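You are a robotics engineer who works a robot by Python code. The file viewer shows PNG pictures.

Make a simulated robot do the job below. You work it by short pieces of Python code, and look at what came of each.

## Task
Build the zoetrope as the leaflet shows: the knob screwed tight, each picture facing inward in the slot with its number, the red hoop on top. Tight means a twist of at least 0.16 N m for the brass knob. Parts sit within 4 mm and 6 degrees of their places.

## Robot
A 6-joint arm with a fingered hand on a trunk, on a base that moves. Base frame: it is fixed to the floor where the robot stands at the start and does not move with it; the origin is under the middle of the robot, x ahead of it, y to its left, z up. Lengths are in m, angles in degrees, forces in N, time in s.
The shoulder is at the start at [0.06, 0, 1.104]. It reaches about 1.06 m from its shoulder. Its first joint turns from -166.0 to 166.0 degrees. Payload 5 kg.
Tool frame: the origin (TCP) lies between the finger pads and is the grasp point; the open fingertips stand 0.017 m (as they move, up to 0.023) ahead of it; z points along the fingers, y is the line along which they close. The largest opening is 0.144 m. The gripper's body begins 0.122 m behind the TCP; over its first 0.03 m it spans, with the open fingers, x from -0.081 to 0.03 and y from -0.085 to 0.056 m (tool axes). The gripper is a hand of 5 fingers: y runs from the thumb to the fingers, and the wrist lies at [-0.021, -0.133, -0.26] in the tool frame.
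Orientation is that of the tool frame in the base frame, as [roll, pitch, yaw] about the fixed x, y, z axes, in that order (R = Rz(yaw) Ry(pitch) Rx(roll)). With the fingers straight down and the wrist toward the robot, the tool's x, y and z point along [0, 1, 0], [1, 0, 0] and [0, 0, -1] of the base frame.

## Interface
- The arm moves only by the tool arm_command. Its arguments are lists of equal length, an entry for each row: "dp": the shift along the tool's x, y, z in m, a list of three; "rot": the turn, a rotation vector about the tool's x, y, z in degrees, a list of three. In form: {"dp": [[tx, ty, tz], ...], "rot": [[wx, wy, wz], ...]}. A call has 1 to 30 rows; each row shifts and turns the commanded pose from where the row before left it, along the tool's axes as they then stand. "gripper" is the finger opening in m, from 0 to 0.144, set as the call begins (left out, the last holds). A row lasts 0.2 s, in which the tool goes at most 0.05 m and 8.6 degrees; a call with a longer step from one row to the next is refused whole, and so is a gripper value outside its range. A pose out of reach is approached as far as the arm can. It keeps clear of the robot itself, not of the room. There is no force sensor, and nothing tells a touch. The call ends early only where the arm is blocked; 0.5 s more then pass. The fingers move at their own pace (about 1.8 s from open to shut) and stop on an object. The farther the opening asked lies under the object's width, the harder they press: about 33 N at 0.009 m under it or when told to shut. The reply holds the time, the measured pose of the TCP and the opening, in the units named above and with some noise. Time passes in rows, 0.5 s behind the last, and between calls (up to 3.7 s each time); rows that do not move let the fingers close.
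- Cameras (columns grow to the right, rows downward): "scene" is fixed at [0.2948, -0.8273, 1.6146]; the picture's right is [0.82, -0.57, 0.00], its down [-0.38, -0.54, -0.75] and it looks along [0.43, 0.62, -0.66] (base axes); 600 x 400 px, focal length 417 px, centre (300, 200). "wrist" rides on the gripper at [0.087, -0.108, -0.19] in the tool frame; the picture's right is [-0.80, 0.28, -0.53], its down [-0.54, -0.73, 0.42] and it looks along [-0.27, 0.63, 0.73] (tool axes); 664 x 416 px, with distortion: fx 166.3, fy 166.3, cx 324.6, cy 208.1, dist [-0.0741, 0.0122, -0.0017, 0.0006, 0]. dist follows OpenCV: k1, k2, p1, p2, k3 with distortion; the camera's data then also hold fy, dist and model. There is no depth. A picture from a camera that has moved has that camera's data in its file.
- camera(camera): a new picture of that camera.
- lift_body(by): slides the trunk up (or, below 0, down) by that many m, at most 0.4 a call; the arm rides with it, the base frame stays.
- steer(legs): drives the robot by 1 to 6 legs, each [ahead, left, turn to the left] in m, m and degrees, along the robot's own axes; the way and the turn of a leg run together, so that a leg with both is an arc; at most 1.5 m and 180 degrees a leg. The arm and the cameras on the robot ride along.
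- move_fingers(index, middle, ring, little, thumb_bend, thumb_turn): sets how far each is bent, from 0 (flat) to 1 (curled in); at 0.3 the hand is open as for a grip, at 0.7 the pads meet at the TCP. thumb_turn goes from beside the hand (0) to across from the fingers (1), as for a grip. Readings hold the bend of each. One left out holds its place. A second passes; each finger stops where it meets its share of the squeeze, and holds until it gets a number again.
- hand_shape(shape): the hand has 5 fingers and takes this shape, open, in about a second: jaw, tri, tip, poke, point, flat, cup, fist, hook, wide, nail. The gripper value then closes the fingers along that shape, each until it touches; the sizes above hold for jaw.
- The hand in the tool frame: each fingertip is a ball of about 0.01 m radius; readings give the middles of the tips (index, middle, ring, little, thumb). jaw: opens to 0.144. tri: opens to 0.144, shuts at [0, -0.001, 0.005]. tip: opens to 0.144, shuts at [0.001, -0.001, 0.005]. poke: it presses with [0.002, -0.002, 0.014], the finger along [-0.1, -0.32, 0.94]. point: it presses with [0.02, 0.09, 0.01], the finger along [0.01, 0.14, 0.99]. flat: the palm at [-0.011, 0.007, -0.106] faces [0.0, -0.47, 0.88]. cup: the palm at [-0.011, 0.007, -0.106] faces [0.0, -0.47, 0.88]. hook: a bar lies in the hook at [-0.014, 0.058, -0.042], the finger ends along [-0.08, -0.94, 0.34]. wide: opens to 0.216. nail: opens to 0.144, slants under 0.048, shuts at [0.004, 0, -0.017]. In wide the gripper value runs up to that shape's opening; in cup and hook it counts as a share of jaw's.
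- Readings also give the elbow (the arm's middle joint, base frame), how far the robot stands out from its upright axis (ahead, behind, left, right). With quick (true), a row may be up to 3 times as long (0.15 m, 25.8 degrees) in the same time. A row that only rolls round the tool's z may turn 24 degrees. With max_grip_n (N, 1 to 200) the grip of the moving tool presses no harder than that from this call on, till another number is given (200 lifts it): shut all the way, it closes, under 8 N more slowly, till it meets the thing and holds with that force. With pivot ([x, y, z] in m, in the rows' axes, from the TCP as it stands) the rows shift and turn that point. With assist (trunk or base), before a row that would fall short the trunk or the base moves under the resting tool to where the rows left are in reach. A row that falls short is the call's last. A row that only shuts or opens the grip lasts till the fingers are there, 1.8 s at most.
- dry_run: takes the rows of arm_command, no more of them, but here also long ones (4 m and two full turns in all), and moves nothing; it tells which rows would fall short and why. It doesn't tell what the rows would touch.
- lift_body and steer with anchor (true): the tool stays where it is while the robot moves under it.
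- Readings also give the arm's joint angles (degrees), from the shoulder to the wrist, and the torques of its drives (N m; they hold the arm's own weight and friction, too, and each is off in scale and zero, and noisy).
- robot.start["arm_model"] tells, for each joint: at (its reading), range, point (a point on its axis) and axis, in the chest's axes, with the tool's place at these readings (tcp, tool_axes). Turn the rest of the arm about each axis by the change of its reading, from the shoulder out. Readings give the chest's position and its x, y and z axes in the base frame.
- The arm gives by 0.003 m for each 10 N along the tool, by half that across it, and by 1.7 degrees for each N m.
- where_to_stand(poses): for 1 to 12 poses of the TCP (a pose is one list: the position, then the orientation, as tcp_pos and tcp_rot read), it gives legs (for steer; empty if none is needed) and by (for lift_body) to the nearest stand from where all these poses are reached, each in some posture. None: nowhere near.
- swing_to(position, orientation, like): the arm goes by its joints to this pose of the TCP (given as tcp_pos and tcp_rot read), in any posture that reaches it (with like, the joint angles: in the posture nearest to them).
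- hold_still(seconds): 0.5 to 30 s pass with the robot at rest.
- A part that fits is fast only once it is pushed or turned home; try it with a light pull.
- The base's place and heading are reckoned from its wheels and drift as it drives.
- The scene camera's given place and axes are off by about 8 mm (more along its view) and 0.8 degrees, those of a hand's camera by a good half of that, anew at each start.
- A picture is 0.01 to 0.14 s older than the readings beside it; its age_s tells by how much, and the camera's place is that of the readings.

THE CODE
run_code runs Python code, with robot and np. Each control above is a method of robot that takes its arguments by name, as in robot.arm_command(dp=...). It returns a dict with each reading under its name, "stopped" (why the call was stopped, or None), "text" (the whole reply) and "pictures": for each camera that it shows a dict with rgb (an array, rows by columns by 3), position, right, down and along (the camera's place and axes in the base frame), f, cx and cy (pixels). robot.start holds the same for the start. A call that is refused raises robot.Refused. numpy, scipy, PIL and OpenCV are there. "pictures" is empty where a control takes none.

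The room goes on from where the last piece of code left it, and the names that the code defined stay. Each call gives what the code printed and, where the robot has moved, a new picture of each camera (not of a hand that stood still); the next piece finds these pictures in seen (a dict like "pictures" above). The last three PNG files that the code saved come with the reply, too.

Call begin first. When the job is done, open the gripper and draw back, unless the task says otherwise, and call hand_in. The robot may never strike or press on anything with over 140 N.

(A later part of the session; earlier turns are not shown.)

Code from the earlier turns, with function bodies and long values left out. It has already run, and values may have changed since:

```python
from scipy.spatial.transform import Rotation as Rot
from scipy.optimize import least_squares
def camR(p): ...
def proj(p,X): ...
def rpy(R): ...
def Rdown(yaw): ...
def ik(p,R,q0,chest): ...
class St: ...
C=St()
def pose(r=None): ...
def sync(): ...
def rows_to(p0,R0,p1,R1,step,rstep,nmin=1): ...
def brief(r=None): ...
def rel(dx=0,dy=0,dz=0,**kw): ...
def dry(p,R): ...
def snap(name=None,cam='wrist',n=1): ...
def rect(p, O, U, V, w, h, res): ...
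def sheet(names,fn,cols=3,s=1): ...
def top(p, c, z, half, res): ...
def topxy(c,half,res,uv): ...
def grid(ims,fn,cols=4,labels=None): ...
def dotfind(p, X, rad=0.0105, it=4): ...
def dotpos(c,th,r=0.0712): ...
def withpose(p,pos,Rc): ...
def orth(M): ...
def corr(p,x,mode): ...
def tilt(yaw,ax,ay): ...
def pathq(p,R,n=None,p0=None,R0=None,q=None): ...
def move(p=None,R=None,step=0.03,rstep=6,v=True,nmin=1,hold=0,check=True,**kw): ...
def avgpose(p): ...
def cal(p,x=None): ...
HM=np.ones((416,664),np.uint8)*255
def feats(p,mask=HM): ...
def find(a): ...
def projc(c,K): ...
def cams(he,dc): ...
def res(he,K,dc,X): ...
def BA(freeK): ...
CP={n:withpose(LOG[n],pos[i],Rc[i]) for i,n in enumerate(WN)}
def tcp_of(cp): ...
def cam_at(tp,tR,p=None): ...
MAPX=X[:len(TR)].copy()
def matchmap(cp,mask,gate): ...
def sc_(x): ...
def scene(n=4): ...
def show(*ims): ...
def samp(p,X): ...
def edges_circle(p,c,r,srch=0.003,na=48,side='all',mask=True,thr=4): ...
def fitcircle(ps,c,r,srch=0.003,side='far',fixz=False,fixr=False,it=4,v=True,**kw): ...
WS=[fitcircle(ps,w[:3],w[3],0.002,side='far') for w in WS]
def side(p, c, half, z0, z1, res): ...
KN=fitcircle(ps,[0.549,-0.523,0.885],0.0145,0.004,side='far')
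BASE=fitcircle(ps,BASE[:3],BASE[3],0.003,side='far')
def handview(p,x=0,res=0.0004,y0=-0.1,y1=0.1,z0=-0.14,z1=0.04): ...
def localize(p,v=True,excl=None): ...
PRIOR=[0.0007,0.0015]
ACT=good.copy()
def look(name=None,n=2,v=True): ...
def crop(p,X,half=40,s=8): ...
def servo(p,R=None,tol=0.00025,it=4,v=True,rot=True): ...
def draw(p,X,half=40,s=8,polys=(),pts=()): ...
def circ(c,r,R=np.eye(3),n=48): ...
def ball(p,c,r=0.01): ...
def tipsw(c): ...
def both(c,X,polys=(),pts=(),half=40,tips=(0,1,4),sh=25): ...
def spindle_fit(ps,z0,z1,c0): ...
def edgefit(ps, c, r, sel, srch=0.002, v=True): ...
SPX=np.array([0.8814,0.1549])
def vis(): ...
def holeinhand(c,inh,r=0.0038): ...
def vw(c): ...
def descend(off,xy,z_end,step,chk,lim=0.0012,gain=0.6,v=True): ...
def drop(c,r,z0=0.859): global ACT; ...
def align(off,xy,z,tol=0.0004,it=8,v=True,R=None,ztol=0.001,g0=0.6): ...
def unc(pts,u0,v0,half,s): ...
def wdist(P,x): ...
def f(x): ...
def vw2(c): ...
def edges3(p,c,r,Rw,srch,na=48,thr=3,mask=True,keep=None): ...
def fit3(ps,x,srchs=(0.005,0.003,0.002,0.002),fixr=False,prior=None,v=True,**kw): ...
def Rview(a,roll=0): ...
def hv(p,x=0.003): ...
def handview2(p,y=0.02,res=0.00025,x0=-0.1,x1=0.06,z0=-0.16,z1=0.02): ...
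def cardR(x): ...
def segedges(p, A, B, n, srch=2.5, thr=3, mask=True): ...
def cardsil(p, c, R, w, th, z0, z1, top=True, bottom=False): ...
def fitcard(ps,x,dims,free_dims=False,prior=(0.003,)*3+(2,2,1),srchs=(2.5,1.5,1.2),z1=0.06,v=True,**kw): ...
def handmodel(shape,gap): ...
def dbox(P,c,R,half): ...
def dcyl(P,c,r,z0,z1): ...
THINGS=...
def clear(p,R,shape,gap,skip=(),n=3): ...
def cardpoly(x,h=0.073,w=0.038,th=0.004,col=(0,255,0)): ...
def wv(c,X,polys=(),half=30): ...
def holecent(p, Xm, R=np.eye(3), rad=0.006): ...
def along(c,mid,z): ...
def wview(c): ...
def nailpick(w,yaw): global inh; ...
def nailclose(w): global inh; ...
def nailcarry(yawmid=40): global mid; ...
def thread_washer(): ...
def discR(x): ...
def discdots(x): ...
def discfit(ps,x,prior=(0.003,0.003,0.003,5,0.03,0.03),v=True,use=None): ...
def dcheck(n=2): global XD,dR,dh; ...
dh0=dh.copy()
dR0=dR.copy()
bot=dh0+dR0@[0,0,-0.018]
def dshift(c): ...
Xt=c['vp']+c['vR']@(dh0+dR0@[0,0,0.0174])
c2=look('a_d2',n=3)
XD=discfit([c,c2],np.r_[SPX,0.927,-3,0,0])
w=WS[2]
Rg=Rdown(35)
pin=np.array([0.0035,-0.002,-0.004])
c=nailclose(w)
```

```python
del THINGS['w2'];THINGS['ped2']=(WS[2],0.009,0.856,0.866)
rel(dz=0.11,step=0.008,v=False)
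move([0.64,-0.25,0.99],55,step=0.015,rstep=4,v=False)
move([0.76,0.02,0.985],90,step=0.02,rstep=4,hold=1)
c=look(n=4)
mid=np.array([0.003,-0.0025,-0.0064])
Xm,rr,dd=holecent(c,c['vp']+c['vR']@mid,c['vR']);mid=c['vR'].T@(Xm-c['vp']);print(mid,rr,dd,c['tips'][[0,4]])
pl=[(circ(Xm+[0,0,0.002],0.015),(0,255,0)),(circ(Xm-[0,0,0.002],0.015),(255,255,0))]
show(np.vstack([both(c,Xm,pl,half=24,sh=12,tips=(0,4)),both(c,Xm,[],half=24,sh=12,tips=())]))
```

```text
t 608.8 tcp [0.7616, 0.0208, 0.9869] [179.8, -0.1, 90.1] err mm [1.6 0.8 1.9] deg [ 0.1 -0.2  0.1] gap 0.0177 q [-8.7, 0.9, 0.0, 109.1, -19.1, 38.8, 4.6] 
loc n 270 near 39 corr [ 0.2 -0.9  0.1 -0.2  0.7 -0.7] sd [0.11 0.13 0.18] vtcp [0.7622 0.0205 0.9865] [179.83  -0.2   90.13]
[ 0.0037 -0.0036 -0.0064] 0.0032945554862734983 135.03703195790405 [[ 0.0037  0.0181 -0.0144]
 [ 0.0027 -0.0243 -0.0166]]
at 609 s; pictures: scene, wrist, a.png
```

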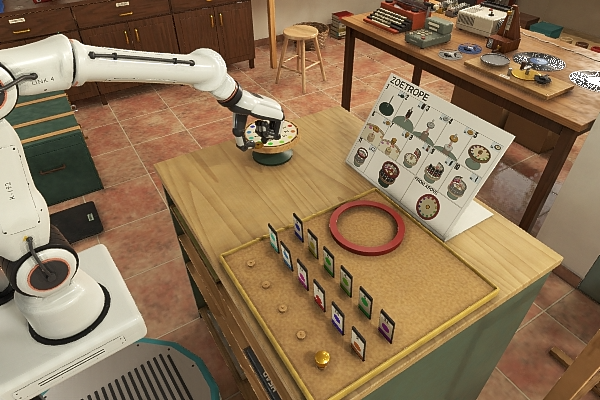

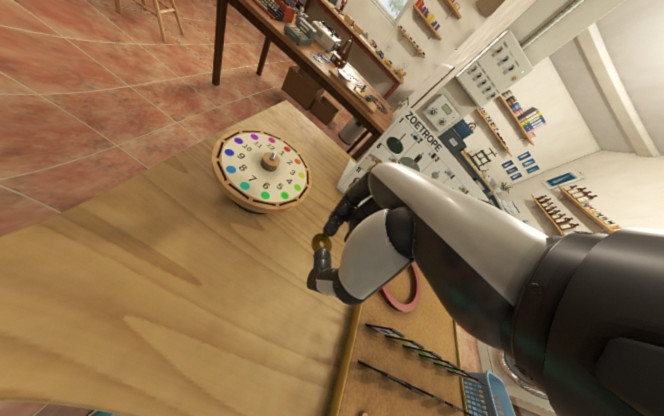

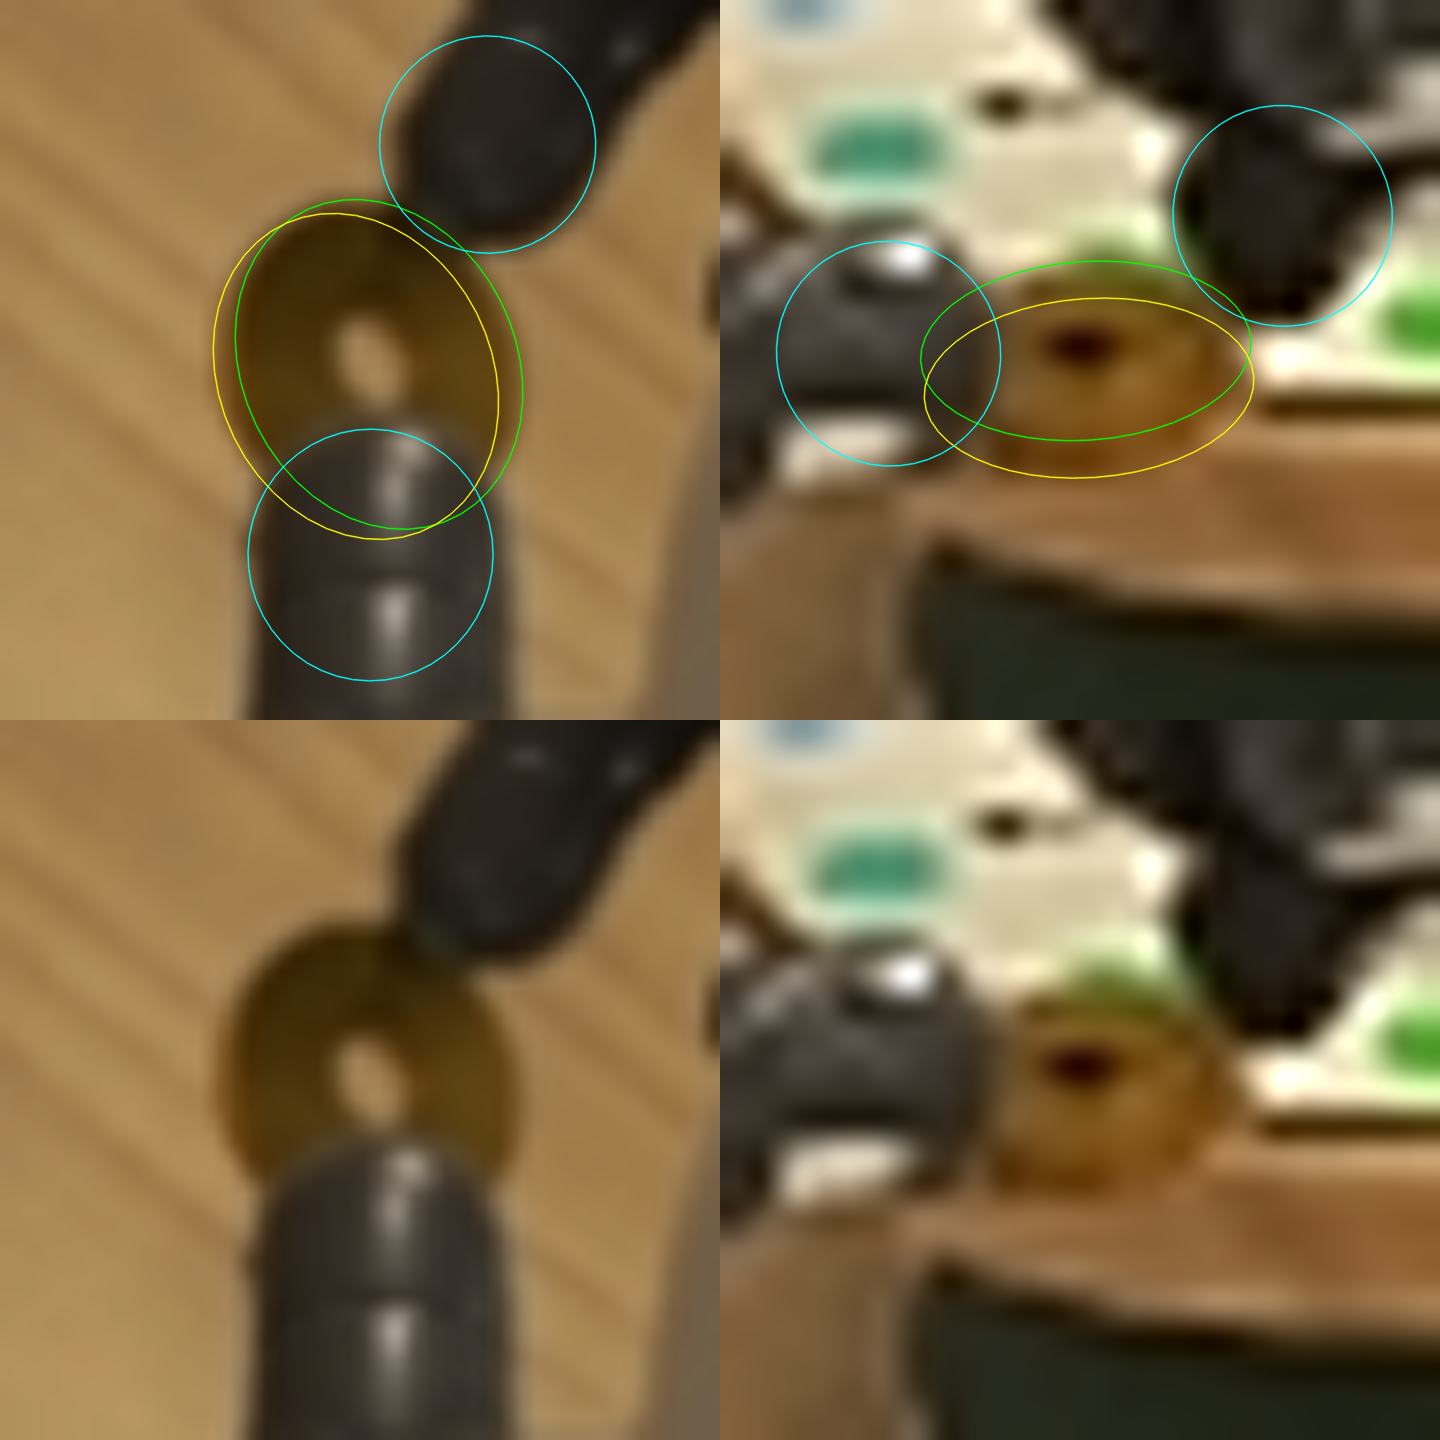

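```python
DON=True
DC=np.r_[0.8815,0.1549,0.9275];C.th=XD[3]
def localize(p,v=True):
    c0=cal(p);R0_=camR(c0)
    kp,ids=matchmap(c0,HM,2.5);keep=ACT[ids];kp,ids=kp[keep],ids[keep];XX=MAPX[ids]
    def cc(x): return withpose(p,c0['position']+x[:3],Rot.from_rotvec(x[3:6]).as_matrix()@R0_)
    ob=[]
    if DON and np.linalg.norm(c0['position']-DC)<0.42:
        for k,X in enumerate(discdots(np.r_[DC,C.th,0,0])):
            u=proj(c0,X)[0]
            if not(12<u[0]<652 and 12<u[1]<404): continue
            o=dotfind(c0,X)
            if o and np.linalg.norm(o[1]-X)<0.008: ob.append((k,o[0]))
        if len(ob)<3: ob=[]
    ks=[k for k,u in ob];du=np.array([u for k,u in ob]).reshape(-1,2)
    w=np.ones(len(ids));wd=np.ones(len(ks));x=np.zeros(9)
    def dres(x): return proj(cc(x),discdots(np.r_[DC,C.th+x[6]*100,x[7],x[8]])[ks])-du if ks else np.zeros((0,2))
    for k in range(4):
        s=least_squares(lambda x:np.r_[((proj(cc(x),XX)-kp)*w[:,None]/0.3).ravel(),(dres(x)*wd[:,None]/0.12).ravel(),x[:3]/PRIOR[0],x[3:6]/PRIOR[1],x[6]/0.1,x[7:]/0.004],x,x_scale=0.001);x=s.x
        ee=np.linalg.norm(proj(cc(x),XX)-kp,axis=1);w=1/(1+(ee/0.5)**2);ed=np.linalg.norm(dres(x),axis=1);wd=1/(1+(ed/0.35)**2)
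    c=cc(x);c['vp'],c['vR']=tcp_of(c);sd=np.sqrt(np.diag(np.linalg.inv(s.jac.T@s.jac)))
    near=np.linalg.norm(XX-c['position'],axis=1)<0.6
    c['nin']=((ee<0.6)&near).sum();c['nd']=int((ed<0.4).sum())
    if c['nd']>=3: C.th+=x[6]*100;C.dt=x[7:]
    c['th']=C.th
    if v: print('loc n',(ee<0.6).sum(),'near',c['nin'],'dots',c['nd'],'/',len(ks),'th %.2f'%C.th,'tilt',np.degrees(x[7:]).round(2),'corr',(x[:6]*1000).round(1),'sd',(sd[:3]*1000).round(2),'vtcp',c['vp'],rpy(c['vR']).round(2))
    return c
mid=np.array([0.0037,-0.0035,-0.0065])
move(np.r_[SPX,0.985]-C.R@mid,step=0.015,hold=1);c=look()
c=thread_washer()
```

```text
t 612.1 tcp [0.8864, 0.1498, 0.9796] [179.9, 0.0, 90.1] err mm [ 1.5 -1.4  1.1] deg [ 0.  -0.1  0.1] gap 0.0168 q [-19.3, 25.4, 0.0, 78.3, -29.8, 48.8, 15.6] 
loc n 275 near 14 dots 9 / 9 th -4.62 tilt [0.11 0.07] corr [-0.3 -0.1  0.4 -1.2  0.6  0.1] sd [0.07 0.08 0.13] vtcp [0.8858 0.1497 0.9801] [179.88  -0.12  90.17]
t 612.9 tcp [0.8841, 0.1494, 0.9662] [179.8, 0.0, 90.2] err mm [-0.8 -1.8  0.7] deg [ 0.  -0.2  0.2] gap 0.0175 q [-19.4, 25.6, 0.0, 80.0, -29.9, 46.6, 17.2] 
  align 2 err [-0.12 -0.34 -0.22] [0. 0. 0.]
z 0.9625 xy [ 0.9 -0.2] lag [-1.3  0.1 -0.6] shift [0. 0. 0.] tipz [-14.4 -81.5 -16.7] T -31.79 -18.33
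z 0.9595 xy [ 0.5 -0.3] lag [-1.4  0.3 -0.6] shift [0. 0. 0.] tipz [-14.4 -81.5 -16.7] T -32.5 -17.81
z 0.9565 xy [1.3 0. ] lag [-2.4  0.1 -0.6] shift [0. 0. 0.] tipz [-14.4 -81.5 -16.7] T -32.57 -18.2
[[ 0.0037  0.0181 -0.0144]
 [ 0.0032 -0.0241 -0.0167]]
at 617 s; pictures: scene, wrist, a.png
```

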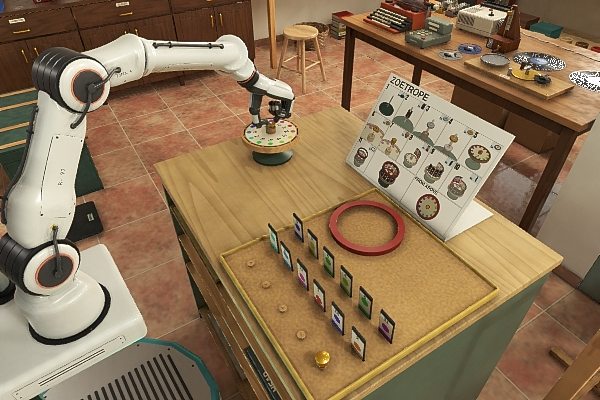

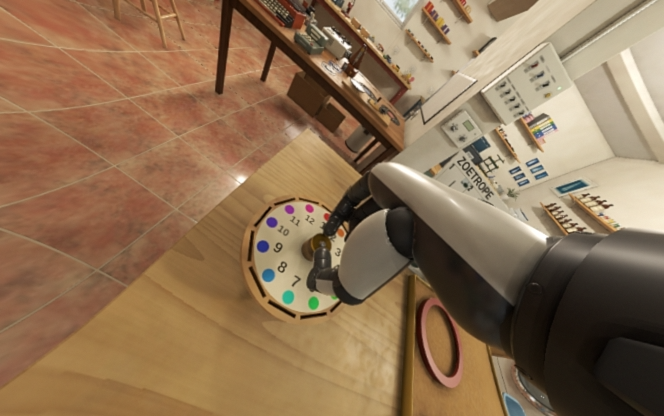

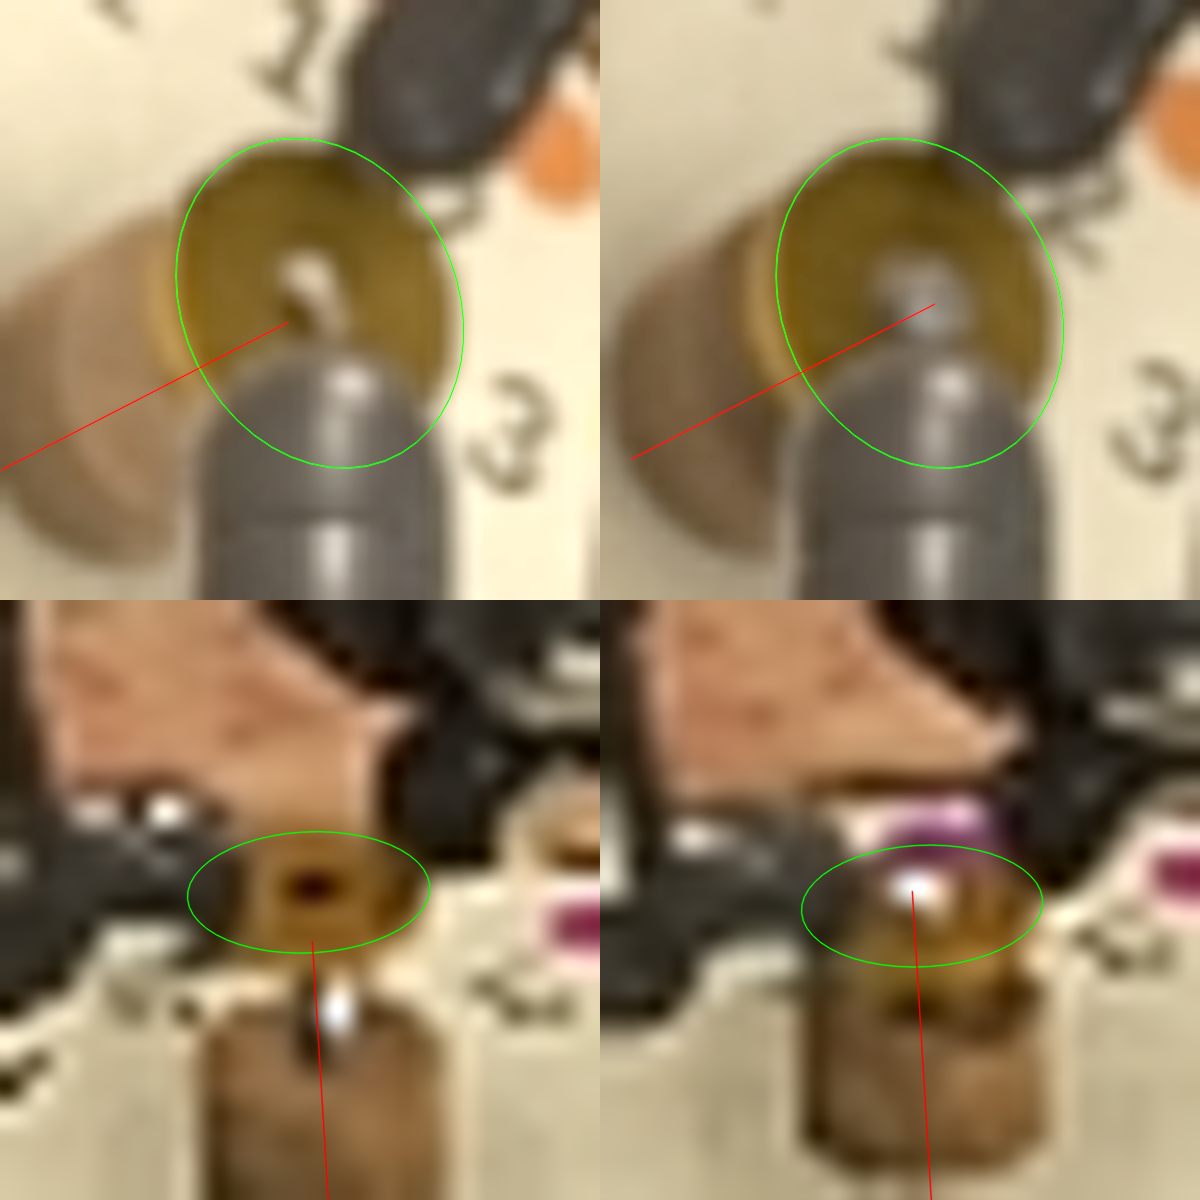

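```python
c=descend(mid,SPX,0.9488,0.004,lambda c:np.zeros(3),gain=0.4)
ims=[wview(c)]
move(gripper=0.044,hold=5)
c=look();ims.append(wview(c))
move([C.p[0],C.p[1],0.99],step=0.012)
c=look('a_w2');s=scene(6)
move([0.78,0.03,0.99],80,hold=1);c2=look('a_w2b',n=3)
print(fitcircle([c,c2],np.r_[SPX,0.949],0.015,0.002,side='far'))
im2=np.hstack([side(p,SPX,0.03,0.92,0.975,0.0001) for p in (c,c2,s)])
# views of the knob from the side
move([0.62,-0.3,0.99],70,v=False)
vs=[]
for i,(p,R) in enumerate([([0.56,-0.43,0.955],Rdown(60)),([0.53,-0.60,0.93],Rdown(80)),([0.50,-0.58,0.92],Rdown(100)),([0.47,-0.50,0.92],Rdown(60))]):
    move(p,R,hold=1);vs.append(look('kn%d'%i,n=4))
vs.append(scene(8));CP['kns']=vs[-1]
KN=fitcircle(vs[:4]+[CP[n] for n in ['d2','d3','d5','d9']],KN[:3],KN[3],0.003,side='far')
show(np.hstack(ims),im2,np.hstack([side(p,KN,0.02,0.84,0.91,0.0001) for p in vs]))
```

```text
z 0.9533 xy [-0.4  0.4] lag [-1.2 -0.3 -1.4] shift [0. 0. 0.] tipz [-14.4 -81.5 -16.7] T -31.82 -17.9
z 0.9492 xy [ 0.1 -0.4] lag [-1.6  0.4 -1.3] shift [0. 0. 0.] tipz [-14.4 -81.5 -16.7] T -31.88 -17.96
t 620.4 tcp [0.8849, 0.1511, 0.9423] [179.8, -0.1, 90.1] err mm [ 1.4 -0.1  0.9] deg [ 0.1 -0.2  0.1] gap 0.0433 q [-19.4, 26.5, 0.0, 81.9, -30.1, 43.5, 19.6] 
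loc n 239 near 13 dots 6 / 6 th -4.55 tilt [0.04 0.05] corr [ 0.2 -0.5  0.3 -1.1  1.7 -0.1] sd [0.09 0.08 0.14] vtcp [0.8852 0.151  0.9428] [179.83  -0.16  90.15]
t 621.9 tcp [0.8835, 0.1512, 0.9923] [179.8, 0.0, 90.1] err mm [ 0.  -0.   2.3] deg [ 0.  -0.2  0.1] gap 0.0433 q [-19.5, 24.9, 0.0, 77.4, -30.0, 50.4, 14.9] 
loc n 277 near 18 dots 9 / 9 th -4.63 tilt [0.08 0.02] corr [ 0.6  0.2 -0.2 -1.1  0.6 -0.1] sd [0.07 0.07 0.13] vtcp [0.8842 0.1521 0.9915] [179.81  -0.14  90.14]
t 623.7 tcp [0.7828, 0.0294, 0.9881] [179.6, -0.3, 80.1] err mm [ 2.8 -0.6 -1.9] deg [ 0.23 -0.45  0.1 ] gap 0.0433 q [-12.3, 4.5, 0.0, 104.8, -33.0, 43.4, 24.5] 
loc n 253 near 52 dots 12 / 12 th -4.65 tilt [ 0.02 -0.06] corr [-0.5 -0.3  0.5 -0.9 -0.1  0.1] sd [0.08 0.07 0.11] vtcp [0.7827 0.0293 0.9883] [179.59  -0.31  80.13]
circle [0.8818 0.1549 0.949  0.0148] n 27 med px 0.2
[0.8818 0.1549 0.949  0.0148]
t 628.9 tcp [0.5625, -0.4343, 0.959] [179.9, -0.2, 60.0] err mm [ 2.5 -4.3  4. ] deg [ 0.12 -0.19 -0.  ] gap 0.0433 q [52.2, -4.6, 0.0, 118.9, 15.1, 38.6, -49.2] 
loc n 276 near 20 dots 0 / 0 th -4.65 tilt [0. 0.] corr [-0.7  0.5 -0.  -0.   1.7  0.8] sd [0.16 0.11 0.12] vtcp [ 0.5615 -0.4336  0.9596] [179.93  -0.28  60.12]
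t 631.2 tcp [0.5321, -0.6005, 0.9294] [179.8, 0.1, 80.2] err mm [ 2.1 -0.5 -0.6] deg [-0.13 -0.18  0.2 ] gap 0.0433 q [68.4, 22.7, 0.0, 89.5, 22.9, 62.6, -95.8] 
loc n 264 near 12 dots 0 / 0 th -4.65 tilt [0. 0.] corr [-0.9 -0.   0.2  0.9 -0.2 -1.2] sd [0.18 0.16 0.13] vtcp [ 0.5324 -0.6008  0.9289] [179.84   0.11  80.1 ]
t 632.5 tcp [0.503, -0.5796, 0.9198] [179.7, 0.4, 100.3] err mm [ 3.   0.4 -0.2] deg [-0.34 -0.37  0.3 ] gap 0.0433 q [71.4, 25.6, 0.0, 86.5, 17.7, 79.6, -120.5] 
loc n 287 near 15 dots 0 / 0 th -4.65 tilt [0. 0.] corr [-0.4 -0.6  0.2 -0.1  2.3 -0.3] sd [0.16 0.17 0.12] vtcp [ 0.502 -0.58   0.92 ] [179.81   0.29 100.36]
t 635.1 tcp [0.4737, -0.5004, 0.9208] [179.9, -0.2, 60.3] err mm [ 3.7 -0.4  0.8] deg [ 0.12 -0.19  0.3 ] gap 0.0433 q [67.6, 0.0, 0.0, 119.9, 28.4, 41.9, -75.9] 
loc n 184 near 15 dots 0 / 0 th -4.65 tilt [0. 0.] corr [-0.6  0.7  0.5  2.2  0.4 -1.4] sd [0.22 0.15 0.19] vtcp [ 0.4725 -0.4998  0.9201] [-179.99   -0.3    60.14]
circle [ 0.5507 -0.5227  0.8893  0.0136] n 175 med px 0.15
at 635 s; pictures: scene, wrist, a.png, b.png, c.png
```

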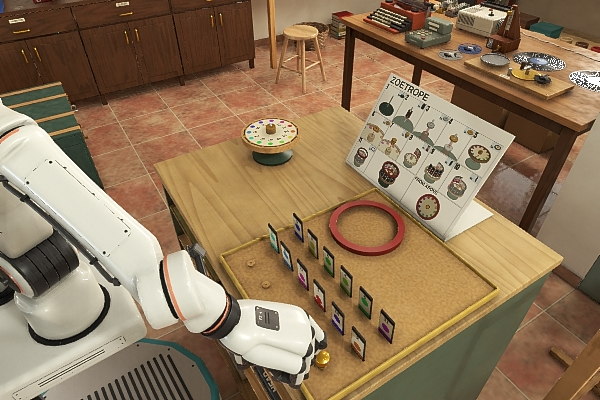

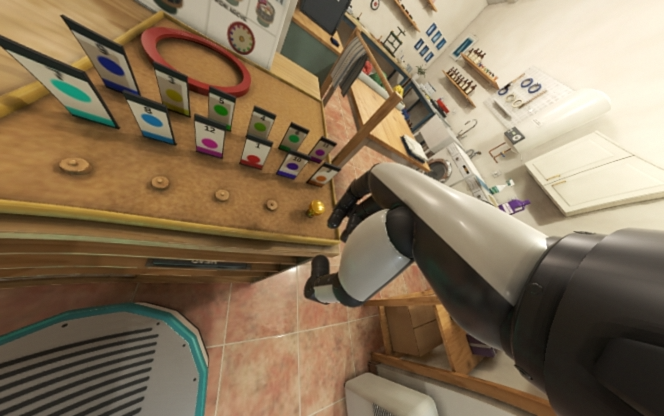

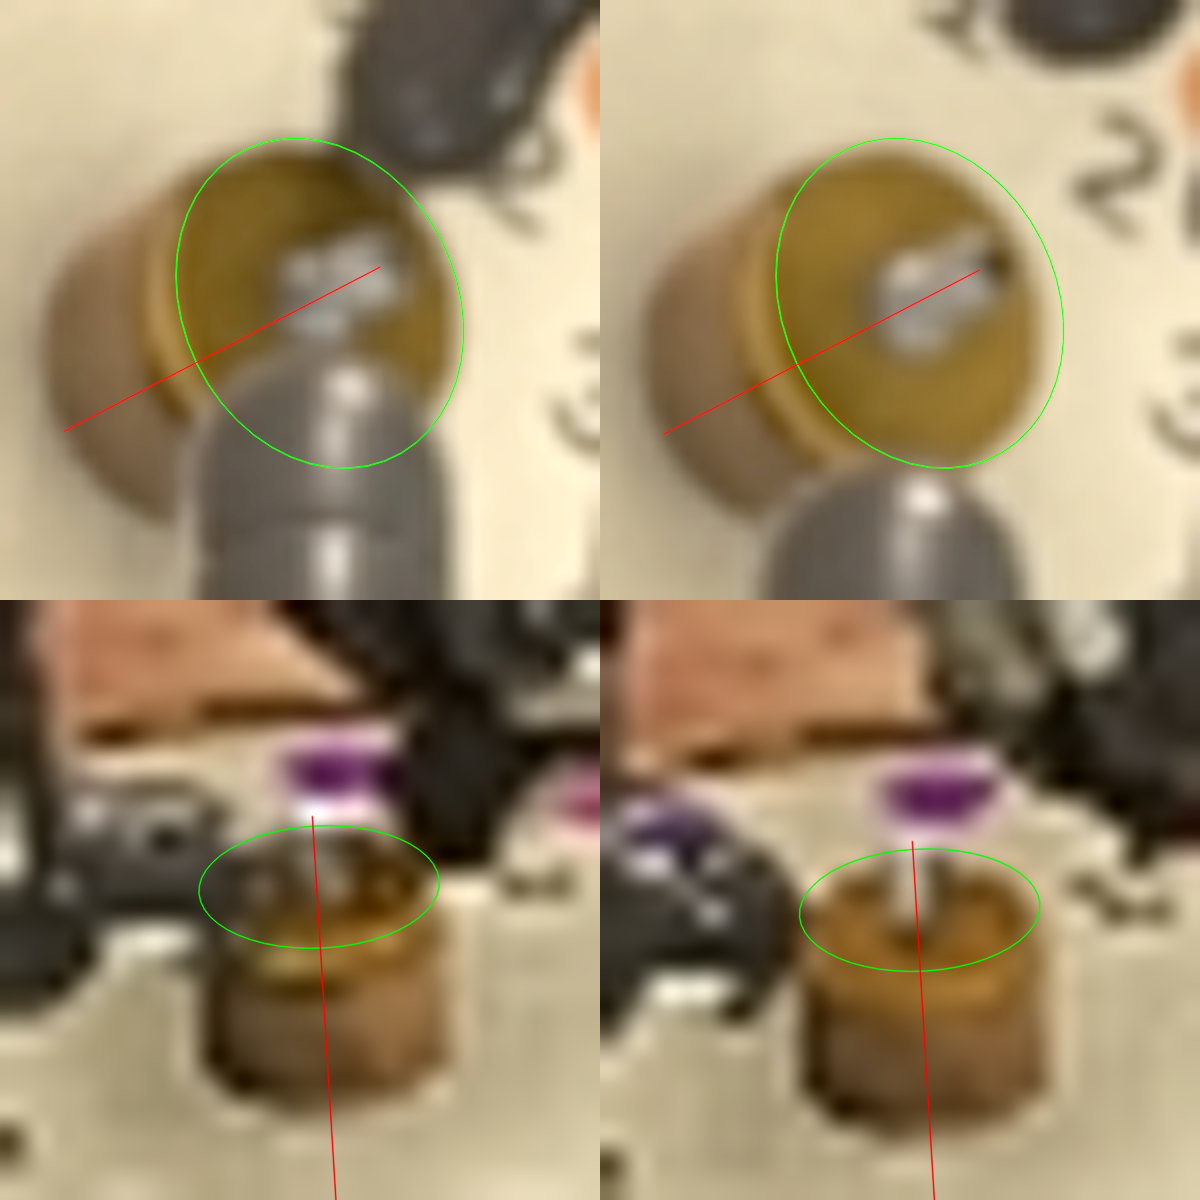

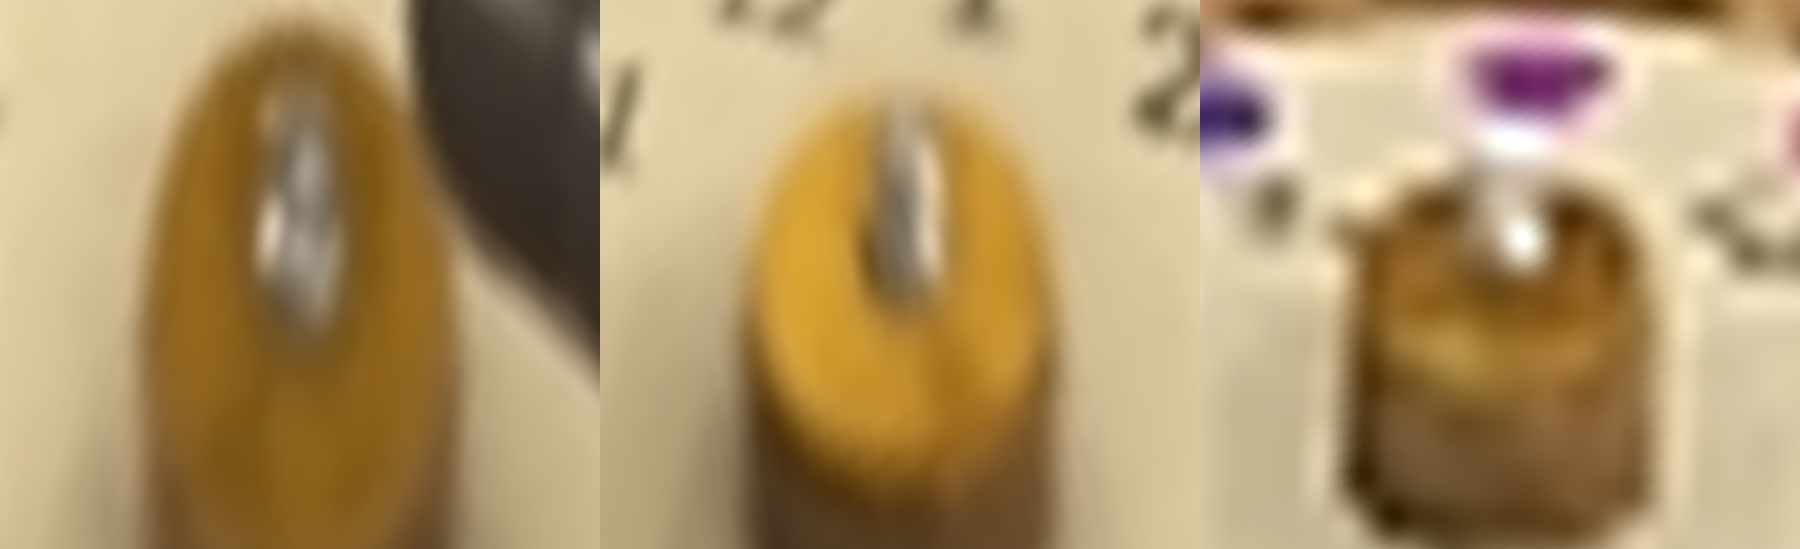

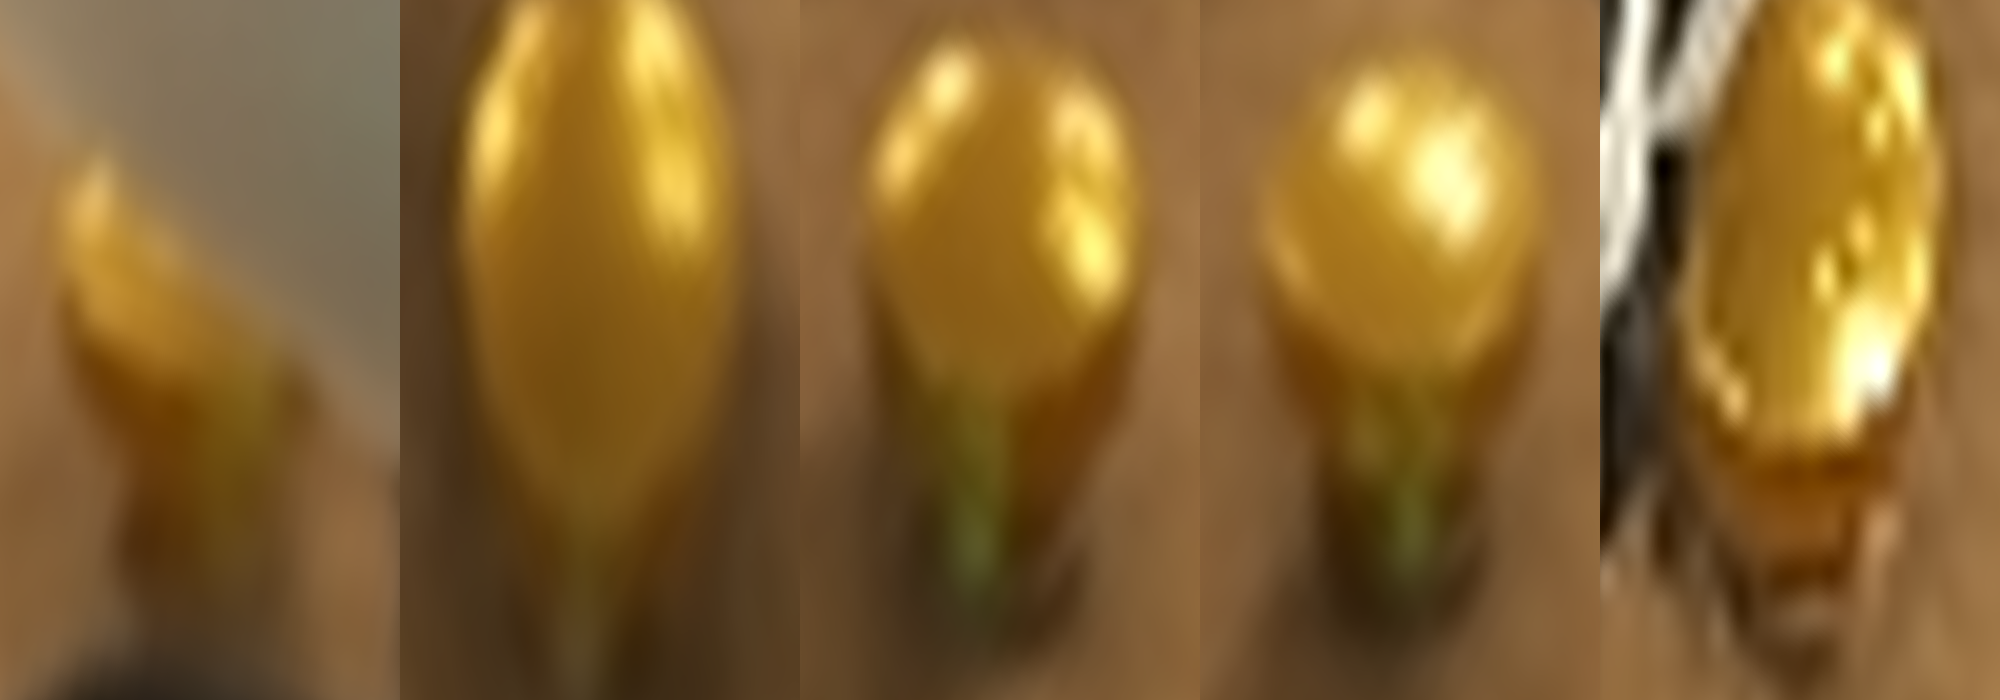

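```python
gc=np.array([0,-0.002,0.005])
for y in [0,10,20,30,40]: print(y,clear(np.r_[KN[:2],0.883]-Rdown(y)@gc,Rdown(y),'tri',0.042,skip=['knob']),pathq(np.r_[KN[:2],0.888],Rdown(y))[-1].round(1))
move([0.50,-0.50,0.99],50,v=False)
r=robot.hand_shape(shape='tri');C.last=r
move(gripper=0.042,hold=6,v=False)
Rg=tilt(15,-1.5,0)
move(np.r_[KN[:2],0.975]-Rg@gc,Rg,hold=1)
c=align(gc,KN[:2],0.96,tol=0.001,R=Rg,it=2,v=False)
move(C.p+[0,0,-0.045],step=0.012,hold=1)
c=descend(gc,KN[:2],0.889,0.008,lambda c:np.zeros(3),v=False)
c=align(gc,KN[:2],0.883,tol=0.0007,ztol=0.0006,it=8,g0=0.5,v=False)
def kpoly(X,R=np.eye(3)): return [(circ(X,0.0136,R),(0,255,0)),(circ(X-0.011*R[:,2],0.0136,R),(0,255,0)),(circ(X-0.0253*R[:,2],0.008,R),(255,255,0))]
ims=[wv(c,KN[:3],kpoly(KN[:3]))]
move(gripper=0.0,max_grip_n=8,hold=8)
c=look('g_kn');print(c['tips'][[0,1,4]],tipsw(c)[[0,1,4]]-KN[:3])
kh=c['vR'].T@(KN[:3]-c['vp']);print(kh)
ims.append(wv(c,KN[:3],kpoly(KN[:3])))
rel(dz=0.012,step=0.003,hold=1)
c=look();print(c['tips'][[0,1,4]]);Xt=c['vp']+c['vR']@kh
ims.append(wv(c,Xt,kpoly(Xt)))
show(np.hstack(ims))
```

```text
0 [('rim2', 19.6), ('ped2', 30.6), ('rim', 34.5)] [ 43.2  10.2   0.  112.6 -56.1  45.2  66.    0. ]
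10 [('rim2', 19.1), ('ped2', 31.8), (2, 35.5)] [ 45.6   8.5   0.  114.9 -50.   36.4  55.6   0. ]
20 [('rim2', 19.2), (2, 26.8), ('rim', 32.7)] [ 48.5   7.3   0.  116.3 -39.1  28.7  39.6   0. ]
30 [(2, 19.2), ('rim2', 20.0), ('rim', 28.9)] [ 51.5   7.    0.  116.7 -20.8  23.5  14.9   0. ]
40 [(2, 13.6), ('rim2', 21.6), ('rim', 25.6)] [ 54.5   7.4   0.  116.2   2.3  22.8 -16.9   0. ]
t 642.1 tcp [0.5552, -0.5237, 0.9803] [178.5, -0.2, 14.9] err mm [4.  0.8 0.2] deg [ 0.05 -0.19 -0.1 ] gap 0.0419 q [46.4, 1.8, 0.0, 109.4, -40.4, 43.5, 35.9] 
  align 1 err [-0.21 -0.72 -0.02] [-0.07  0.12 -0.02]
t 644.5 tcp [0.55, -0.5237, 0.9189] [178.5, -0.1, 15.0] err mm [ 2.6  1.3 -0.8] deg [ 0.03 -0.1  -0.  ] gap 0.0419 q [46.8, 4.7, 0.0, 115.0, -44.5, 34.8, 45.8] 
  align 4 err [-0.07 -0.26 -0.5 ] [0. 0. 0.]
t 653.4 tcp [0.5511, -0.5235, 0.8883] [178.5, -0.3, 15.0] err mm [ 3.7  1.  -0.4] deg [ 0.08 -0.29 -0.  ] gap 0.0186 q [46.8, 7.1, 0.0, 116.9, -48.4, 30.7, 52.5] 
loc n 78 near 15 dots 0 / 0 th -4.65 tilt [0. 0.] corr [ 0.4 -0.8  0.1  0.2 -1.6  0.9] sd [0.19 0.14 0.37] vtcp [ 0.5512 -0.5245  0.8885] [178.51  -0.16  15.02]
[[ 0.0133  0.0163  0.0051]
 [-0.0133  0.0155  0.006 ]
 [-0.0001 -0.025   0.0045]] [[ 0.0177 -0.0142 -0.0054]
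 [-0.0082 -0.0203 -0.0064]
 [-0.006   0.0222 -0.0059]]
[-0.0001 -0.0018 -0.0008]
t 654.8 tcp [0.5501, -0.5246, 0.9006] [178.5, -0.3, 15.0] err mm [ 2.7 -0.1 -0.1] deg [ 0.08 -0.29 -0.  ] gap 0.0171 q [47.0, 6.2, 0.0, 116.2, -46.6, 32.1, 49.6] 
loc n 83 near 14 dots 0 / 0 th -4.65 tilt [0. 0.] corr [ 0.3 -0.3  0.4  0.2 -0.8  0.9] sd [0.2  0.14 0.23] vtcp [ 0.5498 -0.525   0.9012] [178.5   -0.2   15.02]
[[ 0.0124  0.0163  0.0061]
 [-0.0133  0.0155  0.006 ]
 [-0.0001 -0.025   0.0045]]
at 655 s; pictures: scene, wrist, a.png
```

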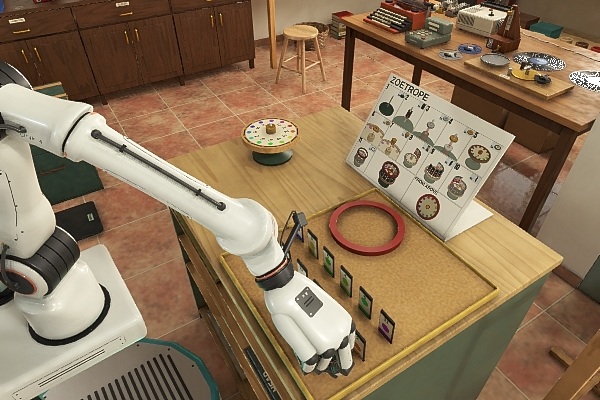

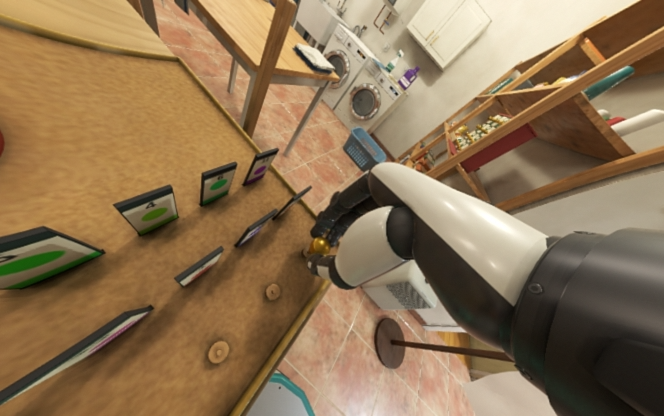

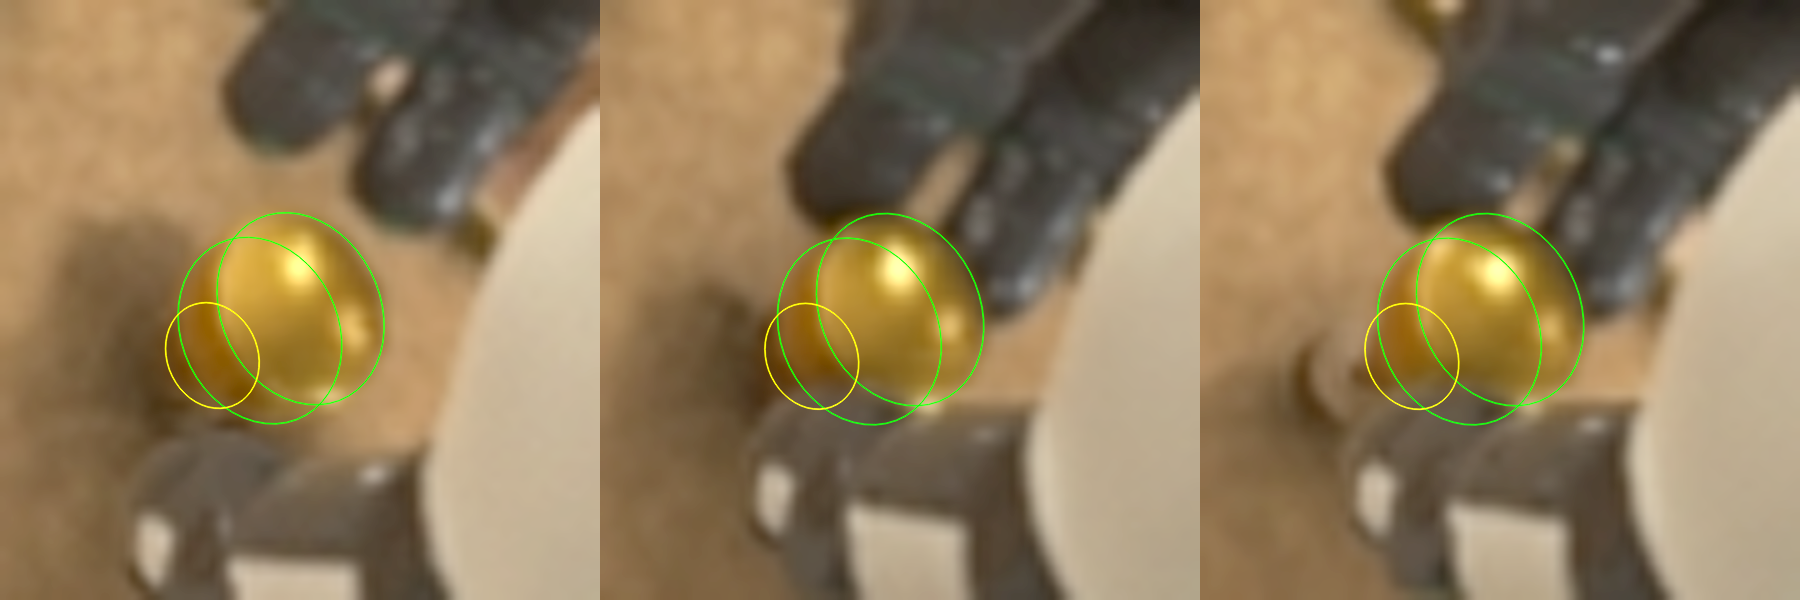

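```python
del THINGS['knob']
Rk=CP['g_kn']['vR'].T.copy()   # knob axes in the tool frame
rel(dz=0.10,step=0.012,v=False)
move([0.68,-0.1,1.10],tilt(85,-1.5,0),step=0.02,rstep=5,hold=1)
ims=[]
def kview(c):
    Xt=c['vp']+c['vR']@kh;pl=kpoly(Xt,c['vR']@Rk);s=scene(6);X=Xt-[0,0,0.012]
    return np.vstack([np.hstack([wv(c,X,pl,half=20),wv(c,X,[],half=20)]),np.hstack([draw(s,X,15,20,pl),draw(s,X,15,20,[])])])
c=look(n=4);print(c['tips'][[0,1,4]]);im1=kview(c)
move([0.68,-0.1,1.10],tilt(140,-1.5,0),rstep=5,hold=1)
c=look(n=4);print(c['tips'][[0,1,4]]);im2=kview(c)
show(im1,im2)
```

```text
t 662.9 tcp [0.6825, -0.0985, 1.1006] [178.3, 0.0, 85.0] err mm [2.5 1.5 0.6] deg [-0.02 -0.2  -0.  ] gap 0.0176 q [6.4, -15.8, 0.0, 109.8, -13.3, 55.3, -16.7] 
loc n 329 near 48 dots 0 / 0 th -4.65 tilt [0. 0.] corr [-0.5 -0.7  1.3  0.2  1.1 -0.3] sd [0.12 0.13 0.16] vtcp [ 0.682  -0.0995  1.1022] [178.39  -0.1   85.06]
[[ 0.0118  0.0161  0.0054]
 [-0.012   0.0163  0.005 ]
 [-0.0001 -0.0251  0.0039]]
t 665.9 tcp [0.6832, -0.1007, 1.1004] [178.4, -0.1, 140.2] err mm [ 3.2 -0.7  0.4] deg [0.14 0.01 0.2 ] gap 0.0174 q [19.9, -0.7, 0.0, 95.5, 11.8, 88.1, -103.0] 
loc n 183 near 27 dots 0 / 0 th -4.65 tilt [0. 0.] corr [-0.2  0.4 -0.3  0.2 -1.5 -0.6] sd [0.19 0.21 0.28] vtcp [ 0.6833 -0.1001  1.0995] [178.36  -0.06 140.15]
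[[ 0.0118  0.0161  0.0054]
 [-0.012   0.0163  0.005 ]
 [-0.0001 -0.0251  0.0039]]
at 666 s; pictures: scene, wrist, a.png, b.png
```

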